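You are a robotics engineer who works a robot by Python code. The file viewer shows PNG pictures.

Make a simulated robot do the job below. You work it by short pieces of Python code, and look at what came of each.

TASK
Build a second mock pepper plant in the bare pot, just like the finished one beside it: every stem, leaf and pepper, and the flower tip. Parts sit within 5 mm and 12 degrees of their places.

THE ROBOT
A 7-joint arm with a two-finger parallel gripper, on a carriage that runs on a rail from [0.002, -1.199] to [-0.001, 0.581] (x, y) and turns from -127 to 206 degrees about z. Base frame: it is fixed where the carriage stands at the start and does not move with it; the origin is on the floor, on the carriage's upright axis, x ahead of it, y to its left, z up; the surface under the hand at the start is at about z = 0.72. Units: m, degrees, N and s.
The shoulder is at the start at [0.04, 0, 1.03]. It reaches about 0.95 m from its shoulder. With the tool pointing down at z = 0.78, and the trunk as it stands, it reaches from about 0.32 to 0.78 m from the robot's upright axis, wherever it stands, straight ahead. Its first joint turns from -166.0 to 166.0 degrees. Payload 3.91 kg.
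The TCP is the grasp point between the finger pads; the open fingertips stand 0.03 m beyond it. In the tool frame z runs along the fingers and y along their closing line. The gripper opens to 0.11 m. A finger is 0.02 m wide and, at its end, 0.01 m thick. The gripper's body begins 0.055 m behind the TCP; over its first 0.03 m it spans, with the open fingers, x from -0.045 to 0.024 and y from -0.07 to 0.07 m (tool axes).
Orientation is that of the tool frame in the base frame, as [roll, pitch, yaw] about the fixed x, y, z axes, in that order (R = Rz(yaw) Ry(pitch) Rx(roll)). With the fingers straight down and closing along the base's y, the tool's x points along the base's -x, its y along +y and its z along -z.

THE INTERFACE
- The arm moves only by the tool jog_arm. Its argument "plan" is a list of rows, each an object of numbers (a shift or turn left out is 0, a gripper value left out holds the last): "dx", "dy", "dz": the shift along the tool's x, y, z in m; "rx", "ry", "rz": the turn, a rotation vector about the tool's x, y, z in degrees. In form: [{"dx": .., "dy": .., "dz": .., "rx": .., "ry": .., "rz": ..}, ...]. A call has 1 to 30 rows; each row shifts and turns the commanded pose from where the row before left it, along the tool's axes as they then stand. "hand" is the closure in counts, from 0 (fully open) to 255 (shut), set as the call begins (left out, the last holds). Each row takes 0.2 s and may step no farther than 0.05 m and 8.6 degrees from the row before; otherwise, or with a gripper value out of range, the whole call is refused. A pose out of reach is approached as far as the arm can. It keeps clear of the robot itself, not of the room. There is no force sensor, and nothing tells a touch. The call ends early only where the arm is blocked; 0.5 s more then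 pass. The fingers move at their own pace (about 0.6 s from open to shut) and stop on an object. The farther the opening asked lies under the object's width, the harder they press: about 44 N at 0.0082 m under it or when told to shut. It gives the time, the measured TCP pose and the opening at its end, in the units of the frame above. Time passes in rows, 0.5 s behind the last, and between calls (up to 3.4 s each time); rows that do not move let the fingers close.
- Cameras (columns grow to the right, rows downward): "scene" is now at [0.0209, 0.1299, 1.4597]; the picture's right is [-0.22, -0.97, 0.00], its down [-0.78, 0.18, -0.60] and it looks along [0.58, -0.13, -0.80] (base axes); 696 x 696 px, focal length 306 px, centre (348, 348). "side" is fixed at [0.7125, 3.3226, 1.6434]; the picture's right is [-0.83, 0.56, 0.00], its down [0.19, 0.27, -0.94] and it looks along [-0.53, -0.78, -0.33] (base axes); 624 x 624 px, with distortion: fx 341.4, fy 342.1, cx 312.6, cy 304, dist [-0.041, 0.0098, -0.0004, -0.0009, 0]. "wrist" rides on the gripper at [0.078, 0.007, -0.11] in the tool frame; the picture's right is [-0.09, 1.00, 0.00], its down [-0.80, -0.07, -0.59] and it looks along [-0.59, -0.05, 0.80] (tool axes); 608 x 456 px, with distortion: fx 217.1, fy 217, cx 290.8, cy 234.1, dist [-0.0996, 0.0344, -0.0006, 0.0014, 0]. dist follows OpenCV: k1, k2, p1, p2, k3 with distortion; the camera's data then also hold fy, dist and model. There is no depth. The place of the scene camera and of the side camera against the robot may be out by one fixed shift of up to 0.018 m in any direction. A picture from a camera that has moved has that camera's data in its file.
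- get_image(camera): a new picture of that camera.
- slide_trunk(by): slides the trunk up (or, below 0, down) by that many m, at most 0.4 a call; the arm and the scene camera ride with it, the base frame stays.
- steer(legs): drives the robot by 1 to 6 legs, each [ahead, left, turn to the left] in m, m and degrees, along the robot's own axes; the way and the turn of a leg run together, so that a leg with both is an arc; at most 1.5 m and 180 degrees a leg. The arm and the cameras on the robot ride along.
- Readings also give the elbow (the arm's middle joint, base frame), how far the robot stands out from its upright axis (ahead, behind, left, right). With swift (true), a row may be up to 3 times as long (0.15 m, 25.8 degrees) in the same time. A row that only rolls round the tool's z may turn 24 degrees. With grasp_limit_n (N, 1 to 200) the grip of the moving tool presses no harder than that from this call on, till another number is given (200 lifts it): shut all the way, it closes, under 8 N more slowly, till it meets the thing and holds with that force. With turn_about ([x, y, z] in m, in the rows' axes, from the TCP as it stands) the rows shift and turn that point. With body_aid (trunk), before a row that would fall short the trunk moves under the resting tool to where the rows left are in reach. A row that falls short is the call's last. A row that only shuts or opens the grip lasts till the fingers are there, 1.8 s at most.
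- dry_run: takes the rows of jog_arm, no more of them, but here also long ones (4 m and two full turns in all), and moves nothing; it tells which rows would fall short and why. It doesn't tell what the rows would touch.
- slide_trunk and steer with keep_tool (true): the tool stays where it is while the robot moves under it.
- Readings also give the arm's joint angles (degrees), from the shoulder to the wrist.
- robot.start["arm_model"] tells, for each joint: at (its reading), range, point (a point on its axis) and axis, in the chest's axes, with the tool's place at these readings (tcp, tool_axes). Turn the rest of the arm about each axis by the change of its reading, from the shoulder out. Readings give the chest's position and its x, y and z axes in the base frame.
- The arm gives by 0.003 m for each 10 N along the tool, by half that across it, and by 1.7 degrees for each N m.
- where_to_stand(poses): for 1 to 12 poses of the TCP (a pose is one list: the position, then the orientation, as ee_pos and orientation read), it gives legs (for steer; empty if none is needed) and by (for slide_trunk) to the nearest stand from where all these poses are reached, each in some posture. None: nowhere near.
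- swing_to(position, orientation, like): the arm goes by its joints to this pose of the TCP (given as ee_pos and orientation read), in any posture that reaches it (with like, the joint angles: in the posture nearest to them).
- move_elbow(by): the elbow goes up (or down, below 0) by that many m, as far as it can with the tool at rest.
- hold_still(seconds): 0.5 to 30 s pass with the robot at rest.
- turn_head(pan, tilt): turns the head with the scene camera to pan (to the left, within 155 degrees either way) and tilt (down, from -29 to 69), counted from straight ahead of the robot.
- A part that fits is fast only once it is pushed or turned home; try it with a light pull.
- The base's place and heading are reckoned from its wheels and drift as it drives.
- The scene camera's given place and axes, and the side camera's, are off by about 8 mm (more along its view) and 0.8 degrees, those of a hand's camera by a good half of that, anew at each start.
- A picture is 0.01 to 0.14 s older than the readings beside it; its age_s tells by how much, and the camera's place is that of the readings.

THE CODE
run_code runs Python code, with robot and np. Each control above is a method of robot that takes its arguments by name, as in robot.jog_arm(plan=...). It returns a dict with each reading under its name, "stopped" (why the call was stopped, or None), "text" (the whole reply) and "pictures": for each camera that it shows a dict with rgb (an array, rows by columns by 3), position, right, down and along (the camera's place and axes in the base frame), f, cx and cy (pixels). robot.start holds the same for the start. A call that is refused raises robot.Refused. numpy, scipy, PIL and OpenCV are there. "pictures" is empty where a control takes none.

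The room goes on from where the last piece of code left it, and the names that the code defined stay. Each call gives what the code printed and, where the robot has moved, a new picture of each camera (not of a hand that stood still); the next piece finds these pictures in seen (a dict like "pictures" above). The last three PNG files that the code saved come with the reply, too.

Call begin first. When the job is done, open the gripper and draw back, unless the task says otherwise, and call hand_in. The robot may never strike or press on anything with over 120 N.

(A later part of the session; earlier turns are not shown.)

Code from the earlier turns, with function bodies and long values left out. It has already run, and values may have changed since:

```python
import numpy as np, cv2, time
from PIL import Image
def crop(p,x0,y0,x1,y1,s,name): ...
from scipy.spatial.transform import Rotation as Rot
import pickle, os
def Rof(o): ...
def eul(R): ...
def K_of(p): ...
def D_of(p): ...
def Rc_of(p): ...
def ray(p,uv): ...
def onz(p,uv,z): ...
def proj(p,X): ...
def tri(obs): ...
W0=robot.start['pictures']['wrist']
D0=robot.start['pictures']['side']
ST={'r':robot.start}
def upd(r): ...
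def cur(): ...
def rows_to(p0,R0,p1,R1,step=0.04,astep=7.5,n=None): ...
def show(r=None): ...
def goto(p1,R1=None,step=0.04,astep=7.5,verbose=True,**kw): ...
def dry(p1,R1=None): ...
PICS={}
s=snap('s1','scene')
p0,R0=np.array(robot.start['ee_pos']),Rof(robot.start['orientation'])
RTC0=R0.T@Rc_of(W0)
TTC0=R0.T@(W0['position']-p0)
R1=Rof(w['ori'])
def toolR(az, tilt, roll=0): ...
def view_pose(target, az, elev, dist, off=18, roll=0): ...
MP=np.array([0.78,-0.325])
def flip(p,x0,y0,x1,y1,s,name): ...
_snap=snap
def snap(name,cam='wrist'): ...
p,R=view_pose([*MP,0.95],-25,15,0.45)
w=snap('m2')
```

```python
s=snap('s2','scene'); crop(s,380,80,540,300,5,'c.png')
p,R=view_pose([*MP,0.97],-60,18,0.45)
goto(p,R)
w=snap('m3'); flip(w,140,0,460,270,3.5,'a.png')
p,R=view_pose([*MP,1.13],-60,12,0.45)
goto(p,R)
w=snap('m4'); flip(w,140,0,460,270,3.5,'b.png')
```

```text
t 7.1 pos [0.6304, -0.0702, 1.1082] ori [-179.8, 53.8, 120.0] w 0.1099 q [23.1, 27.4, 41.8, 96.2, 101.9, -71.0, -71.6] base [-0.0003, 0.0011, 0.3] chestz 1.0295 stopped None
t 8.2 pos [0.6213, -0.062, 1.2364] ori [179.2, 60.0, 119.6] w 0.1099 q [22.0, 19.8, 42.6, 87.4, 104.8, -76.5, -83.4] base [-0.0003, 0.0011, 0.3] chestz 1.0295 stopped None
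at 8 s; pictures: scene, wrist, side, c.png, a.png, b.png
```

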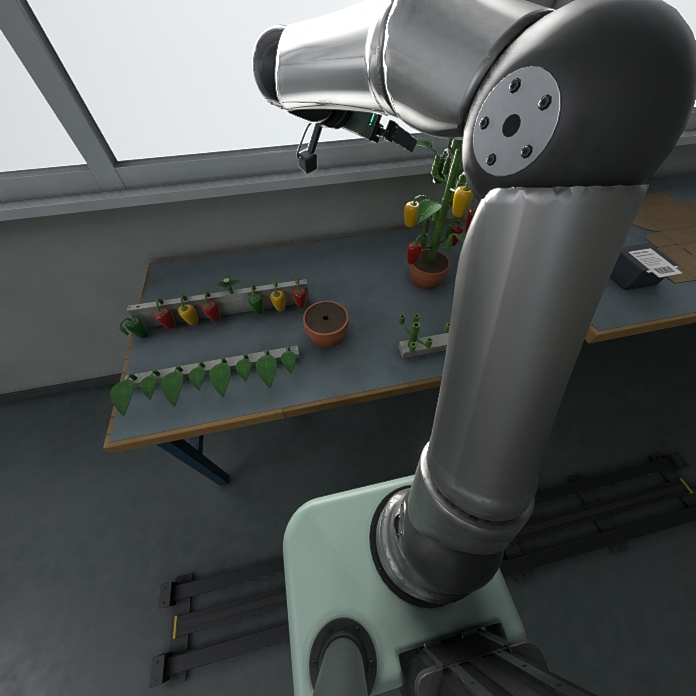

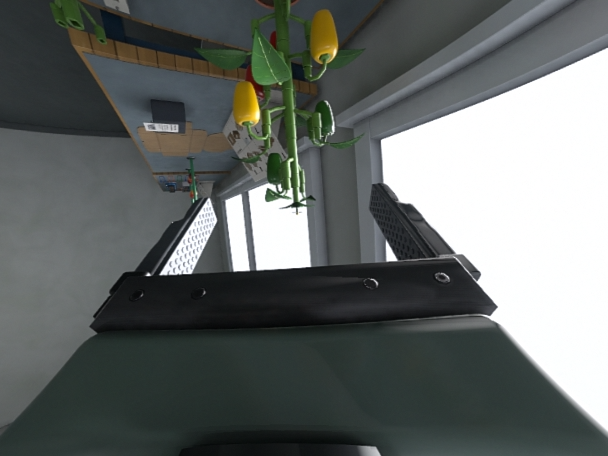

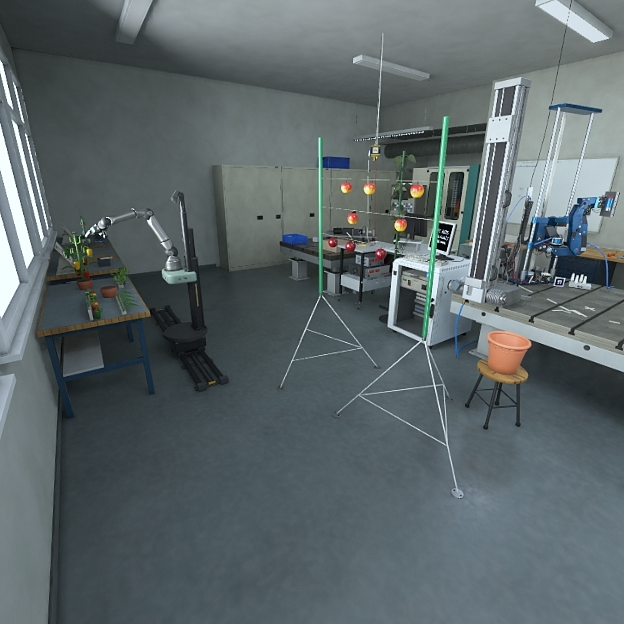

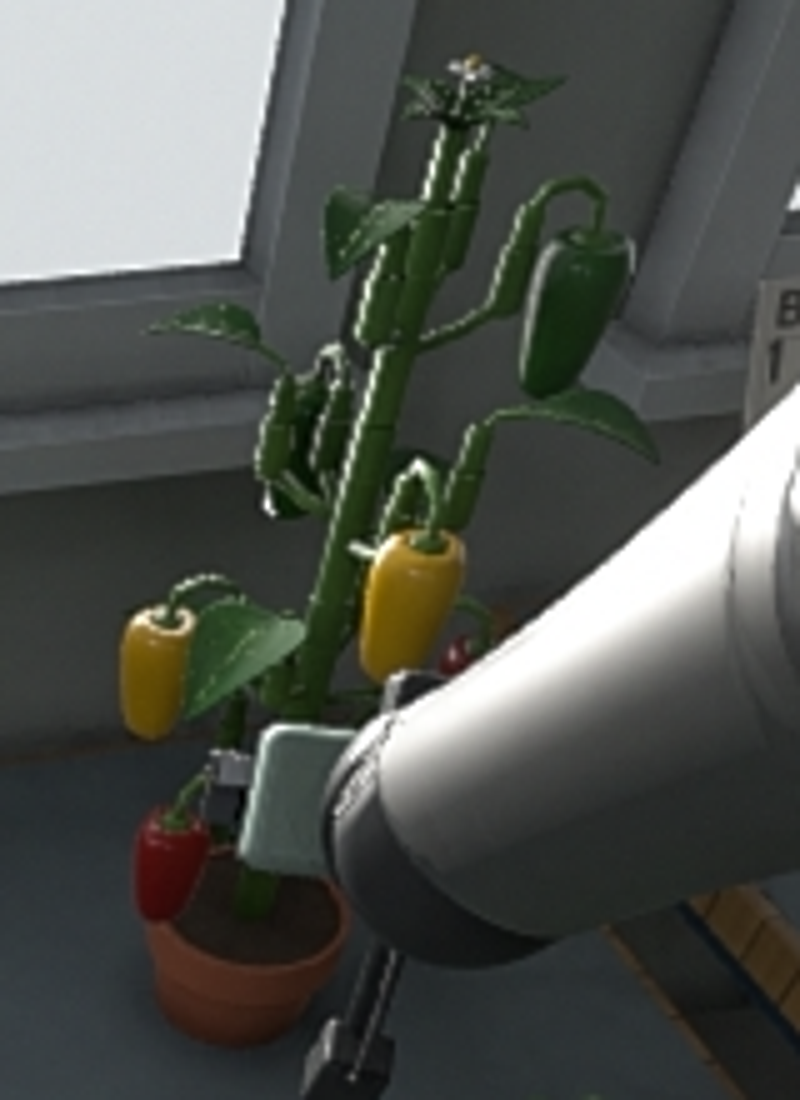

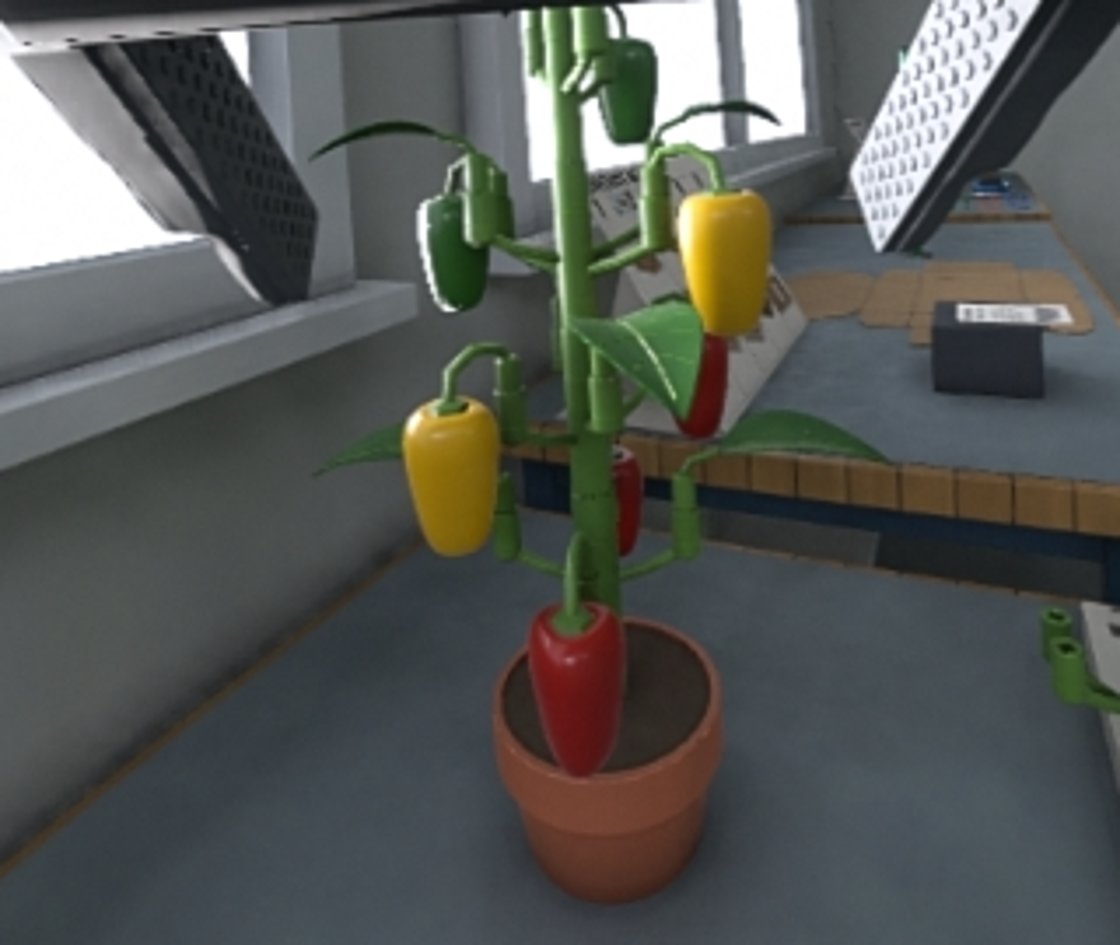

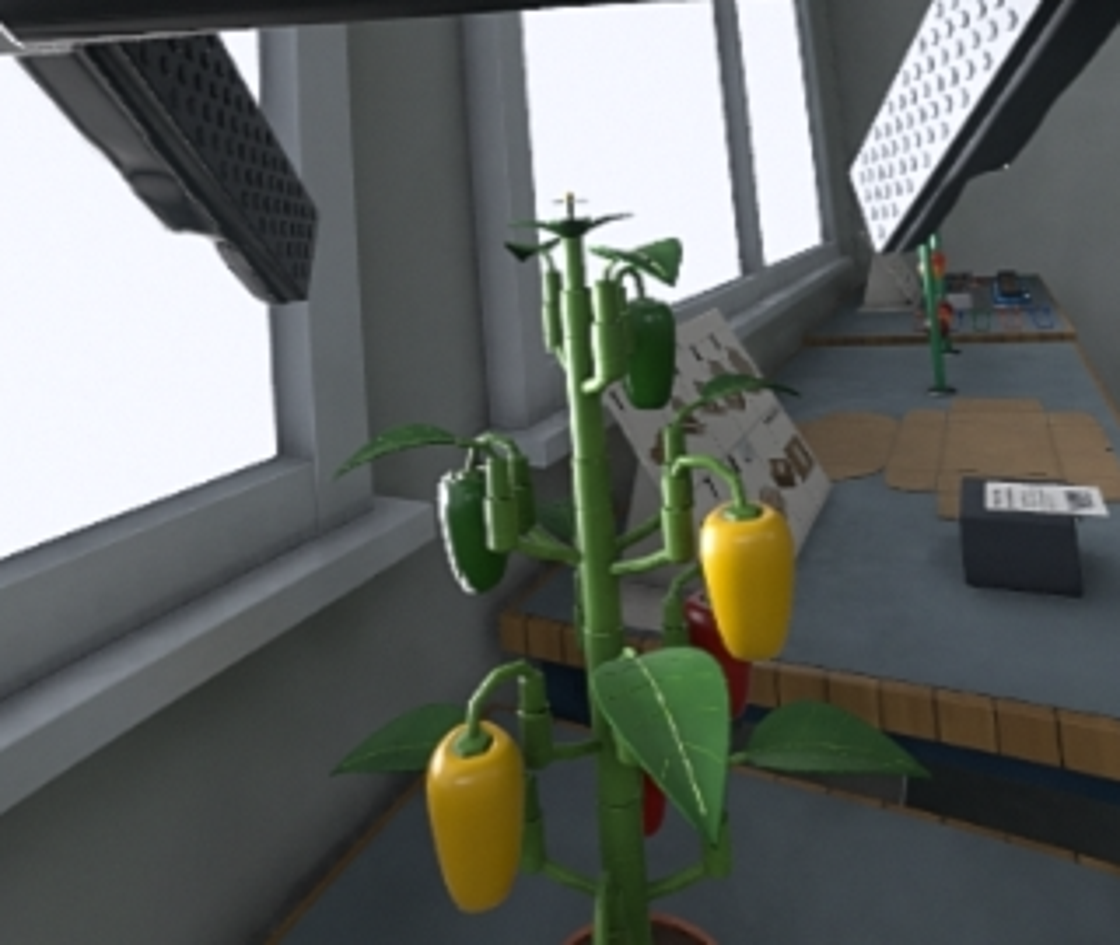

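```python
r=upd(robot.slide_trunk(by=0.1,keep_tool=True)); show()
for az,z,el in ((-95,1.08,15),(-95,1.0,20),(-105,1.0,20),(-60,1.1,45),(-90,1.1,40)):
    p,R=view_pose([*MP,z],az,el,0.45)
    print(az,z,el,p,dry(p,R))
```

```text
t 10.2 pos [0.6213, -0.0634, 1.2366] ori [179.2, 60.1, 119.6] w 0.1099 q [22.2, 24.5, 42.4, 98.3, 97.6, -73.6, -68.9] base [-0.0003, 0.0011, 0.3] chestz 1.1279 stopped None
-95 1.08 15 [ 0.8006 -0.0254  1.2012] would fall short: row 8, 9, 10 (row 8: the arm is stretched; short by 0.009 m and 2.0 degrees; no clear posture reaches the last pose from here; with body_aid the robot looks for a place from which the rows are in reach)
-95 1.0 20 [ 0.7996 -0.037   1.147 ] would fall short: row 9, 10 (row 9: the arm is stretched; short by 0.021 m and 4.0 degrees; no clear posture reaches the last pose from here; it does with the tool turned by [-2.0, -18.0, 24.0] degrees about the base axes; with body_aid the robot looks for a place from which the rows are in reach)
-105 1.0 20 [ 0.8493 -0.0448  1.147 ] would fall short: row 7, 8, 9, 10 (row 7: the arm is stretched; short by 0.019 m and 3.0 degrees; no clear posture reaches the last pose from here; with body_aid the robot looks for a place from which the rows are in reach)
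-60 1.1 45 [ 0.6754 -0.1551  1.3551] every row is in reach
-90 1.1 40 [ 0.7744 -0.1041  1.3368] would fall short: row 8, 9, 10 (row 8: the arm is stretched; short by 0.019 m and 4.0 degrees; no clear posture reaches the last pose from here; with body_aid the robot looks for a place from which the rows are in reach)
at 10 s; pictures: scene, wrist, side
```

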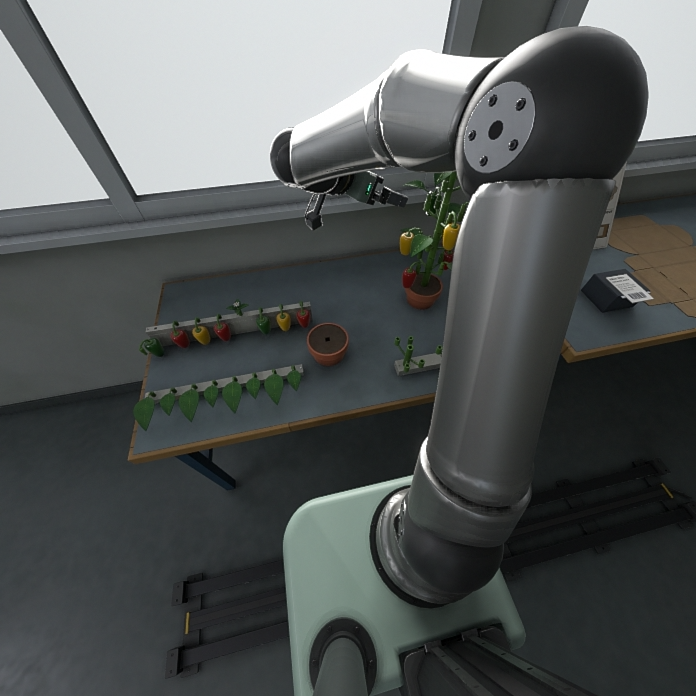

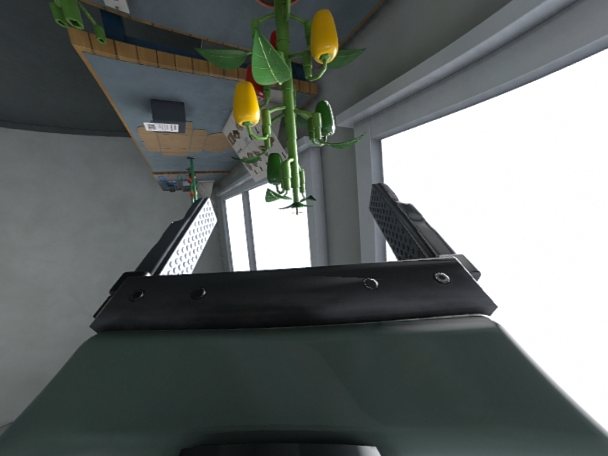

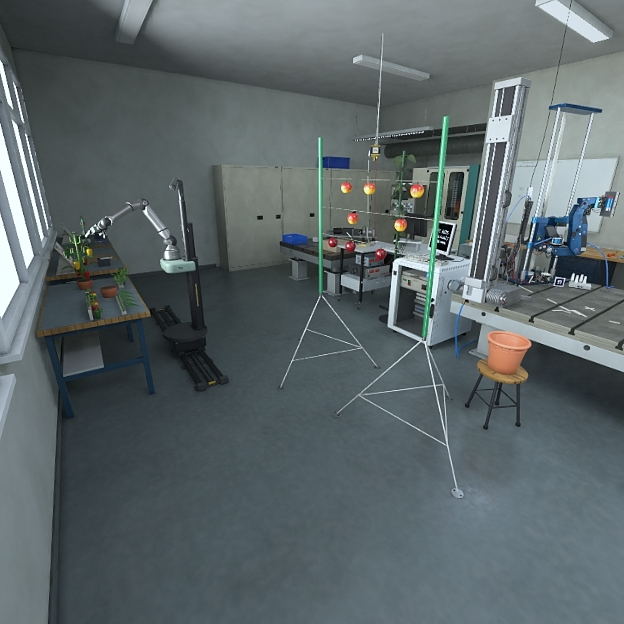

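```python
def campose(c,az,tilt,roll=0):
    R=toolR(az,tilt,roll); return np.array(c)-R@TTC0,R
def settle(n=2): return upd(robot.jog_arm(plan=[{}]*n))
def autocrop(p,pts,s,name,m=20,fl=True):
    uv=proj(p,pts); H,Wd=p['rgb'].shape[:2]
    x0,y0=np.maximum(uv.min(0)-m,0).astype(int); x1,y1=np.minimum(uv.max(0)+m,[Wd,H]).astype(int)
    (flip if fl else crop)(p,x0,y0,x1,y1,s,name); print(name,'box',x0,y0,x1,y1,'s',s,'flip',fl)
PB=np.array([[MP[0]+0.15*np.cos(a),MP[1]+0.15*np.sin(a),z] for a in np.arange(0,6.28,0.5) for z in (0.82,1.27)])
p,R=campose([0.76,0.06,1.17],-55,58)
print(p,dry(p,R))
if 'every' in dry(p,R):
    goto(p,R); settle(); w=snap('m5'); autocrop(w,PB,3.5,'a.png',5)
p,R=view_pose([*MP,1.1],-55,45,0.45)
print(p,dry(p,R))
goto(p,R); settle(); w=snap('m6'); autocrop(w,PB,4,'b.png',5)
```

```text
[ 0.8324 -0.0532  1.1771] every row is in reach
t 11.9 pos [0.8315, -0.0544, 1.1768] ori [-179.8, 58.0, 125.0] w 0.1099 q [5.3, 59.8, 36.4, 43.2, 90.5, -73.2, -93.3] base [-0.0003, 0.0011, 0.3] chestz 1.1278 stopped None
a.png box 0 0 275 342 s 3.5 flip True
[ 0.661  -0.1649  1.3551] every row is in reach
t 14.3 pos [0.6622, -0.1639, 1.3568] ori [-179.9, 26.8, 125.1] w 0.1099 q [32.2, 38.5, 55.6, 47.6, 124.3, -92.1, -121.8] base [-0.0003, 0.0011, 0.3] chestz 1.1283 stopped None
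b.png box 200 7 404 272 s 4 flip True
at 15 s; pictures: scene, wrist, side, a.png, b.png
```

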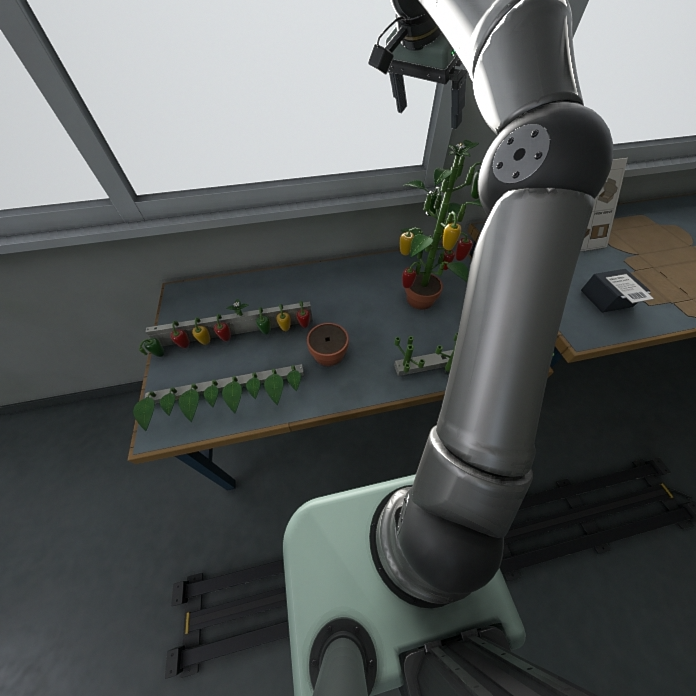

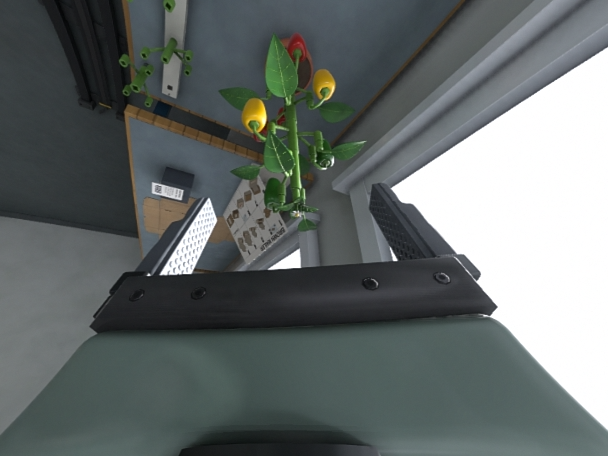

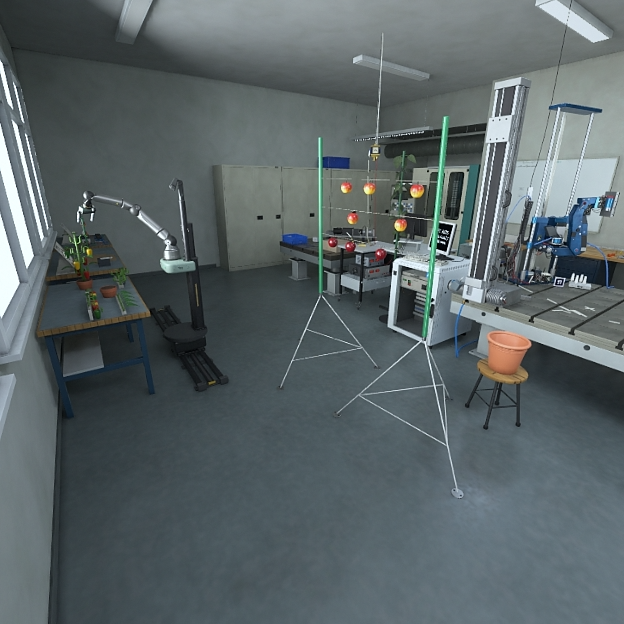

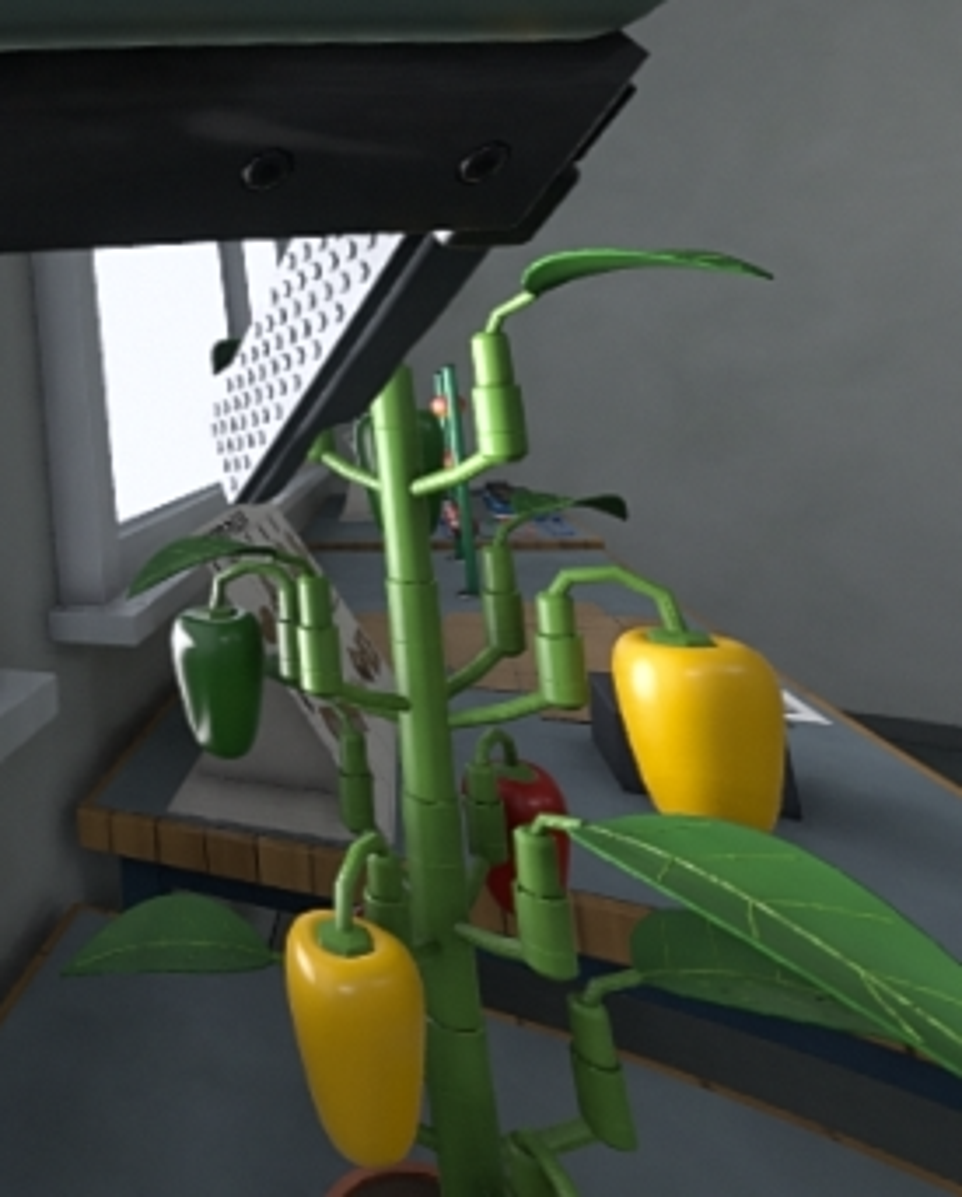

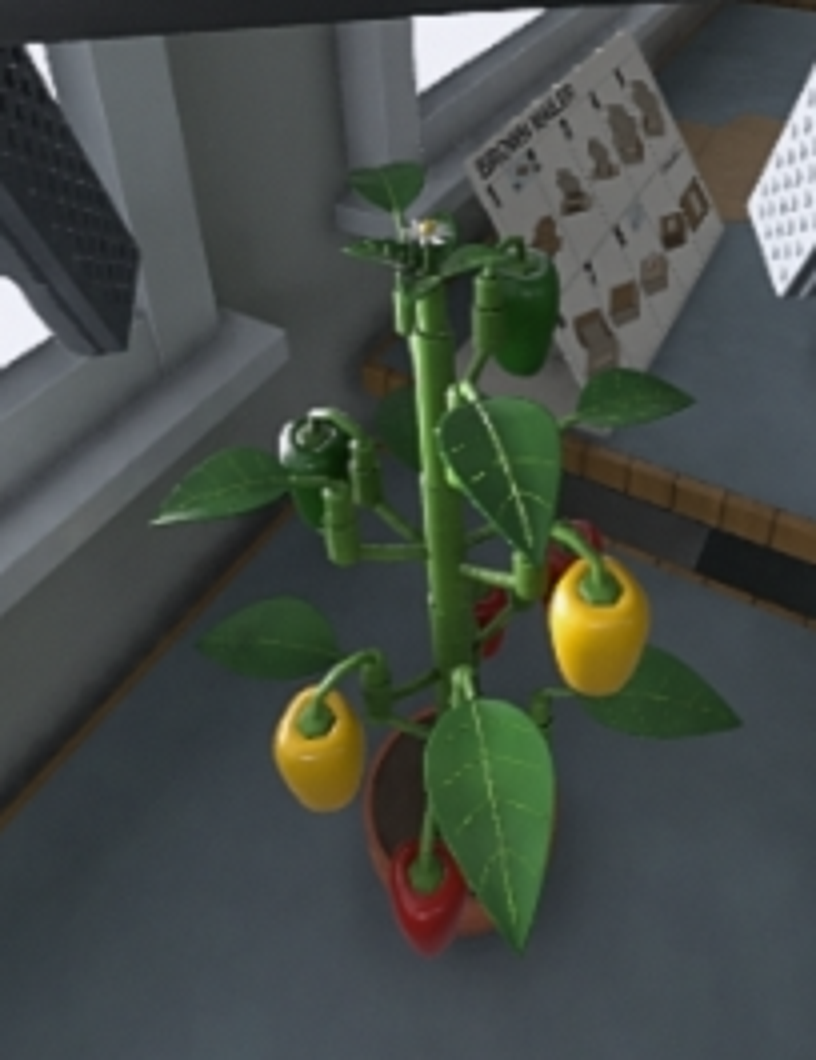

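```python
AM=robot.start['arm_model']
AQ=np.array(AM['at']);AP=np.array(AM['point']);AA=np.array(AM['axis']);AA/=np.linalg.norm(AA,axis=1)[:,None];QR=np.array(AM['range'])
ATC=np.array(AM['tcp']); ATR=np.array(AM['tool_axes']).T
u,s_,vt=np.linalg.svd(ATR);ATR=u@vt
def fk(q,chest=None,cax=None,allp=False):
    R=np.eye(3);t=np.zeros(3);pts=[];axs=[]
    for i in range(7):
        pts.append(R@AP[i]+t);axs.append(R@AA[i])
        Ri=Rot.from_rotvec(AA[i]*np.radians(q[i]-AQ[i])).as_matrix(); ti=AP[i]-Ri@AP[i]
        t=R@ti+t; R=R@Ri
    p=R@ATC+t; Rt=R@ATR; pts=np.array(pts); axs=np.array(axs)
    if chest is not None:
        C=np.array(cax).T; p=C@p+chest; Rt=C@Rt; pts=pts@C.T+chest; axs=axs@C.T
    return (p,Rt,pts,axs) if allp else (p,Rt)
for n in ['m1','m2','m3','m4','m5','m6']:
    w=PICS[n]; p,R=fk(w['q'],w['chest'],w['chestax']); Re=Rof(w['ori'])
    print(n,'fk-ee',(p-w['ee'])*1000,np.degrees(Rot.from_matrix(R@Re.T).as_rotvec()).round(2),'cam in ee',Re.T@(w['position']-w['ee'])*1000,np.degrees(Rot.from_matrix(Re.T@Rc_of(w)@RTC0.T).as_rotvec()).round(2),'cam in fk',R.T@(w['position']-p)*1000,np.degrees(Rot.from_matrix(R.T@Rc_of(w)@RTC0.T).as_rotvec()).round(2))
goto([0.45,0.0,1.3],toolR(-20,10))
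r=upd(robot.swing_to(position=[0.45,0.0,1.25],orientation=[180,0,180],like=[0,0,0,100,0,80,0])); show()
```

```text
m1 fk-ee [ 1.2738  0.094  -0.2221] [ 0.05 -0.03 -0.01] cam in ee [  78.5496    6.2136 -110.4787] [ 0.11  0.05 -0.09] cam in fk [  78.8674    5.5499 -111.5793] [ 0.13  0.06 -0.15]
m2 fk-ee [1.7802 1.5854 0.4918] [0.02 0.04 0.1 ] cam in ee [  79.6152    8.099  -110.2864] [ 0.01  0.02 -0.21] cam in fk [  80.6328    6.1449 -110.7236] [ 0.09 -0.03 -0.16]
m3 fk-ee [ 0.3835 -1.5996 -0.5037] [-0.04  0.11  0.02] cam in ee [  78.7121    5.2293 -110.1052] [-0.01  0.11 -0.18] cam in fk [  79.2655    5.736  -111.6544] [-0.06  0.09 -0.07]
m4 fk-ee [ 0.6155 -1.193   0.5124] [ 0.01 -0.01  0.02] cam in ee [  77.3393    5.3438 -110.2918] [-0.03 -0.01 -0.15] cam in fk [  78.4604    5.4639 -111.1891] [ 0.   -0.02 -0.15]
m5 fk-ee [-1.0223  1.063  -0.1821] [ 0.01  0.11 -0.05] cam in ee [  79.5781    7.5708 -110.0864] [ 0.08  0.03 -0.01] cam in fk [  78.7794    7.6929 -108.8618] [-0.   -0.04  0.03]
m6 fk-ee [-0.2295  1.8562 -0.2002] [0.1  0.04 0.17] cam in ee [  78.3276    5.8795 -110.0876] [-0.03  0.14 -0.23] cam in fk [  76.955     5.3721 -109.3603] [ 0.06  0.03 -0.1 ]
t 16.9 pos [0.449, 0.0008, 1.2962] ori [179.7, 10.2, 160.0] w 0.1099 q [83.1, 27.2, 110.4, 102.0, 146.8, -81.8, -128.8] base [-0.0003, 0.0011, 0.3] chestz 1.1285 stopped None
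t 24.3 pos [0.4511, 0.0004, 1.2488] ori [-179.9, 0.2, 179.9] w 0.1099 q [8.8, 2.1, 9.1, 102.5, -0.4, 75.2, 0.6] base [-0.0003, 0.0011, 0.3] chestz 1.1288 stopped None
at 24 s; pictures: scene, wrist, side
```

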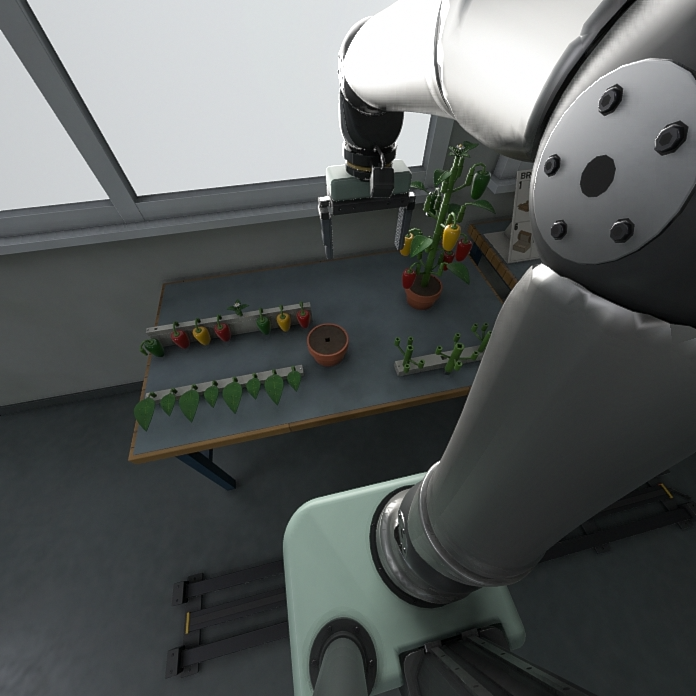

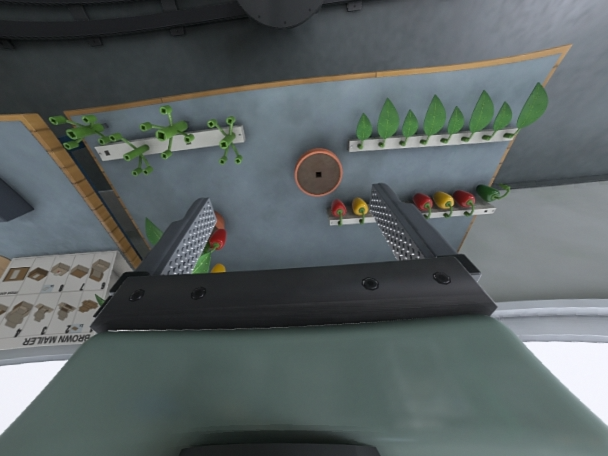

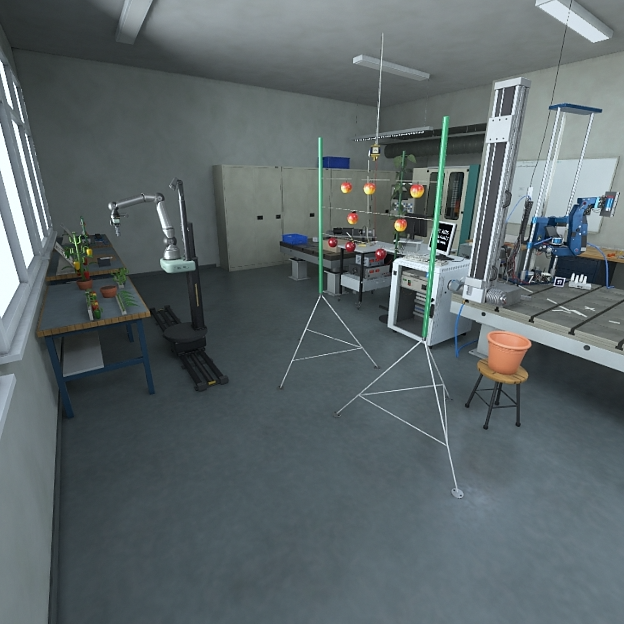

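```python
ST['cmd']=(np.array([0.45,0,1.25]),Rof([180,0,180]))
TTC=np.array([0.0785,0.0065,-0.1102]); RTC=RTC0.copy()
def cmd(): return ST['cmd'][0].copy(),ST['cmd'][1].copy()
def apply_rows(rows):
    p,R=cmd()
    for r in rows:
        p=p+R@np.array([r.get('dx',0),r.get('dy',0),r.get('dz',0)])
        R=R@Rot.from_rotvec(np.radians([r.get('rx',0),r.get('ry',0),r.get('rz',0)])).as_matrix()
    ST['cmd']=(p,R)
def jog(rows,**kw):
    r=upd(robot.jog_arm(plan=rows,**kw))
    if r['stopped']:
        print('STOPPED',r['stopped']); ST['cmd']=cur()
    else: apply_rows(rows)
    return r
def goto(p1,R1=None,step=0.035,astep=7.,verbose=True,rest=2,**kw):
    p0,R0=cmd()
    if R1 is None: R1=R0
    rows=rows_to(p0,R0,p1,R1,step,astep)+[{}]*rest
    for i in range(0,len(rows),30):
        r=jog(rows[i:i+30],**kw)
        if r['stopped']: break
    if verbose: show(r)
    return r
def dry(p1,R1=None):
    p0,R0=cmd()
    if R1 is None: R1=R0
    return robot.dry_run(plan=rows_to(p0,R0,p1,R1,n=10))['text']
def snap(name,cam='wrist'):
    p=_snap(name,cam); p['q']=np.array(ST['r']['joint angles']); p['chest']=np.array(ST['r']['chest position']); p['chestax']=np.array(ST['r']['chest axes']); p['cmd']=cmd(); p['name']=name
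    pickle.dump(p,open(f'pics/{name}.pkl','wb')); return p
POT=np.array([0.59,0.06,0.815])
def lookpose(target,R,dist,off=18):
    d=R@np.array([-np.sin(np.radians(off)),0,np.cos(np.radians(off))])
    return np.array(target)-d*dist-R@TTC,R
p,R=lookpose(POT,toolR(0,0),0.22); print(p)
goto(p,R); w=snap('c0')
crop(w,0,0,608,270,2.2,'a.png')
```

```text
[0.6005 0.0535 0.914 ]
t 27.1 pos [0.6001, 0.055, 0.9149] ori [-179.9, -0.1, 179.9] w 0.1099 q [-0.6, 46.1, 6.9, 93.4, -7.7, 41.1, 11.4] base [-0.0003, 0.0011, 0.3] chestz 1.1289 stopped None
at 27 s; pictures: scene, wrist, side, a.png
```

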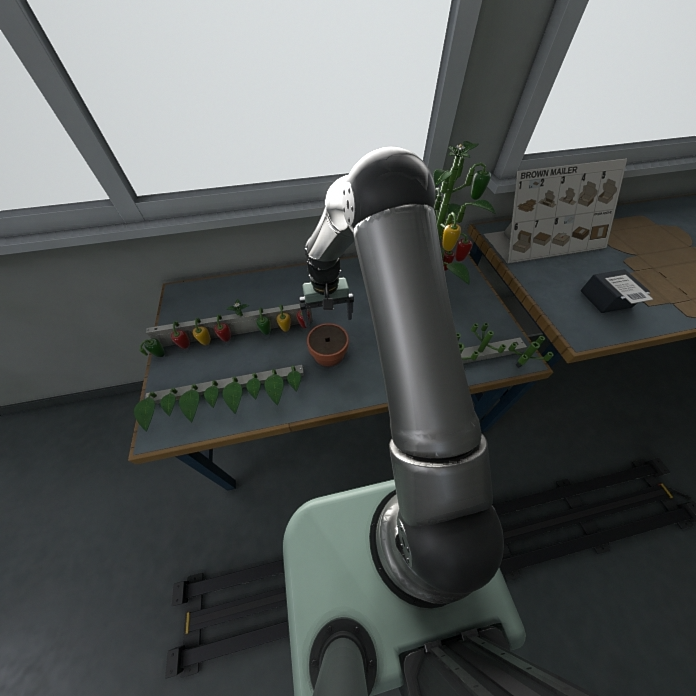

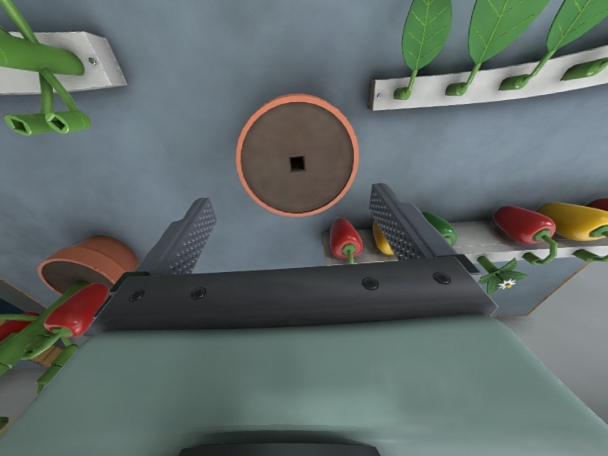

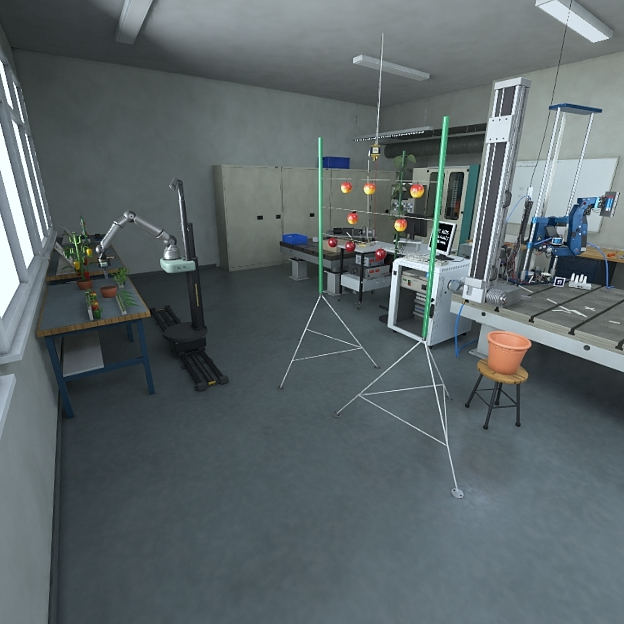

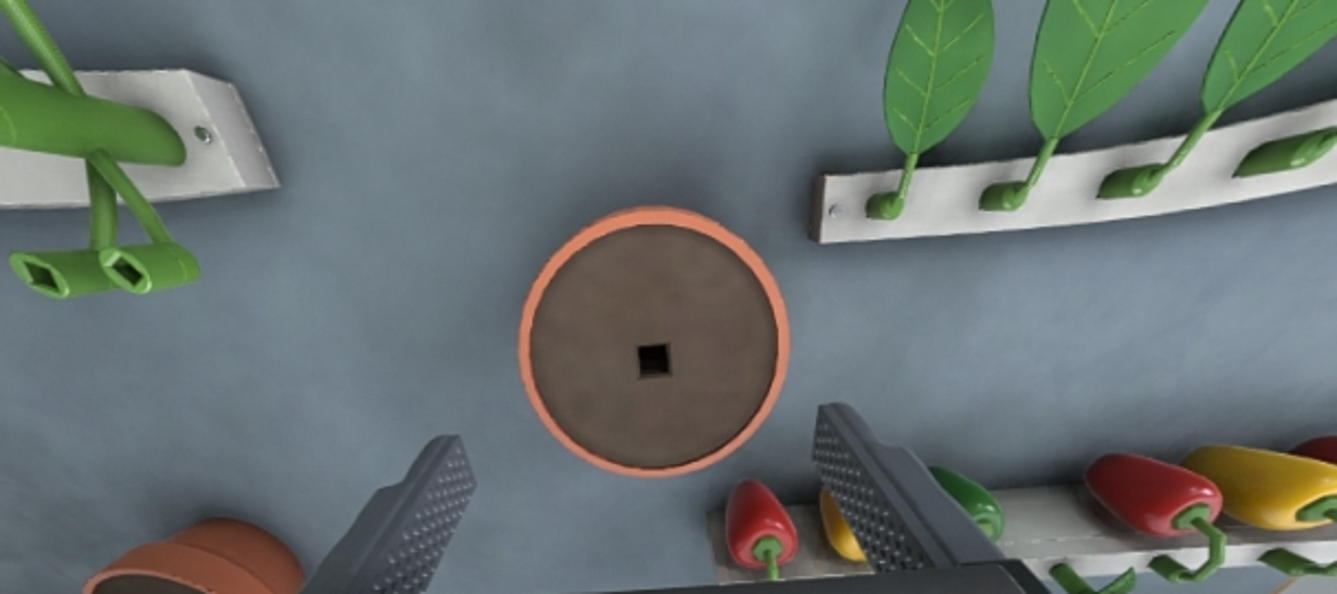

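```python
r=upd(robot.slide_trunk(by=-0.1,keep_tool=True))
views=[(45,0,0.22,18),(90,0,0.24,18),(140,0,0.26,10),(60,15,0.32,10),(0,0,0.35,5),(0,25,0.25,15),(0,40,0.27,18),(-40,30,0.24,12),(-45,0,0.19,22),(-90,0,0.22,15),(-140,0,0.25,18),(-90,25,0.30,5),(-10,10,0.18,25)]
for i,(az,ti,d,off) in enumerate(views):
    p,R=lookpose(POT,toolR(az,ti),d,off)
    t=dry(p,R)
    if 'every' not in t: print(i,t); continue
    goto(p,R,rest=3); snap(f'c{i+1}')
def sheet(ims,cols,name):
    h=max(i.shape[0] for i in ims); w=max(i.shape[1] for i in ims)
    rows=(len(ims)+cols-1)//cols; S=np.zeros((rows*h,cols*w,3),np.uint8)
    for k,i in enumerate(ims): S[k//cols*h:k//cols*h+i.shape[0],k%cols*w:k%cols*w+i.shape[1]]=i
    Image.fromarray(S).save(name)
CN=[f'c{i}' for i in range(14) if f'c{i}' in PICS]
sheet([PICS[n]['rgb'][:280] for n in CN],3,'a.png')
```

```text
t 31.2 pos [0.5999, 0.0635, 0.9165] ori [-180.0, 0.0, -135.2] w 0.1099 q [6.9, 38.3, 19.2, 91.5, -15.0, 52.8, -27.4] base [-0.0003, 0.0011, 0.3] chestz 1.033 stopped None
t 33.3 pos [0.5961, 0.0644, 0.9345] ori [-179.8, -0.1, -89.9] w 0.1099 q [14.2, 38.0, 30.0, 92.0, -22.0, 55.8, -67.2] base [-0.0003, 0.0011, 0.3] chestz 1.033 stopped None
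t 35.6 pos [0.5672, 0.0868, 0.9617] ori [179.8, -0.1, -39.9] w 0.1099 q [21.1, 36.0, 42.9, 96.1, -28.0, 59.0, -108.9] base [-0.0003, 0.0011, 0.3] chestz 1.033 stopped None
t 38.7 pos [0.579, 0.0306, 1.0203] ori [179.7, 15.0, -119.8] w 0.1099 q [27.6, 26.0, 33.9, 97.5, -1.7, 52.3, -56.7] base [-0.0003, 0.0011, 0.3] chestz 1.0305 stopped None
t 41.2 pos [0.6367, 0.0549, 1.0555] ori [179.9, 0.1, -179.8] w 0.1099 q [3.5, 34.4, 14.0, 72.6, -8.1, 73.9, 10.2] base [-0.0003, 0.0011, 0.3] chestz 1.0305 stopped None
t 42.9 pos [0.5448, 0.0555, 0.9395] ori [-179.9, 24.9, 180.0] w 0.1099 q [-2.7, 19.4, 5.7, 120.5, -18.9, 16.2, 24.7] base [-0.0003, 0.0011, 0.3] chestz 1.0305 stopped None
t 44.4 pos [0.4916, 0.054, 0.9243] ori [-180.0, 39.9, -179.9] w 0.1099 q [-47.6, 18.8, -41.5, 139.3, -19.7, -14.0, 32.8] base [-0.0003, 0.0011, 0.3] chestz 1.0305 stopped None
t 46.3 pos [0.5559, 0.0803, 0.9385] ori [-179.7, 29.9, 140.1] w 0.1099 q [-59.3, 35.2, -51.9, 113.5, 5.0, 25.8, 53.0] base [-0.0003, 0.0011, 0.3] chestz 1.0305 stopped None
t 48.0 pos [0.5888, 0.0513, 0.8824] ori [-180.0, -0.1, 135.2] w 0.1099 q [-24.6, 41.0, -27.2, 95.3, 23.2, 49.6, 32.7] base [-0.0003, 0.0011, 0.3] chestz 1.0305 stopped None
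t 50.1 pos [0.5834, 0.0393, 0.9183] ori [-180.0, -0.2, 90.1] w 0.1099 q [-31.4, 39.7, -38.7, 96.1, 29.5, 54.7, 71.6] base [-0.0003, 0.0011, 0.3] chestz 1.0305 stopped None
t 52.4 pos [0.5841, 0.065, 0.9443] ori [-179.9, -0.3, 39.8] w 0.1099 q [-40.9, 42.2, -50.3, 94.2, 36.4, 61.2, 119.8] base [-0.0003, 0.0011, 0.3] chestz 1.0305 stopped None
t 54.7 pos [0.5813, 0.0929, 1.0088] ori [-179.9, 25.1, 90.0] w 0.1099 q [-51.1, 42.4, -51.8, 85.5, 7.6, 68.7, 94.0] base [-0.0003, 0.0011, 0.3] chestz 1.0302 stopped None
t 57.8 pos [0.5796, 0.0551, 0.8692] ori [-179.9, 10.3, 170.0] w 0.1099 q [-17.1, 35.4, -13.1, 105.1, 8.9, 30.6, 9.7] base [-0.0003, 0.0011, 0.3] chestz 1.0302 stopped None
at 58 s; pictures: scene, wrist, side, a.png
```

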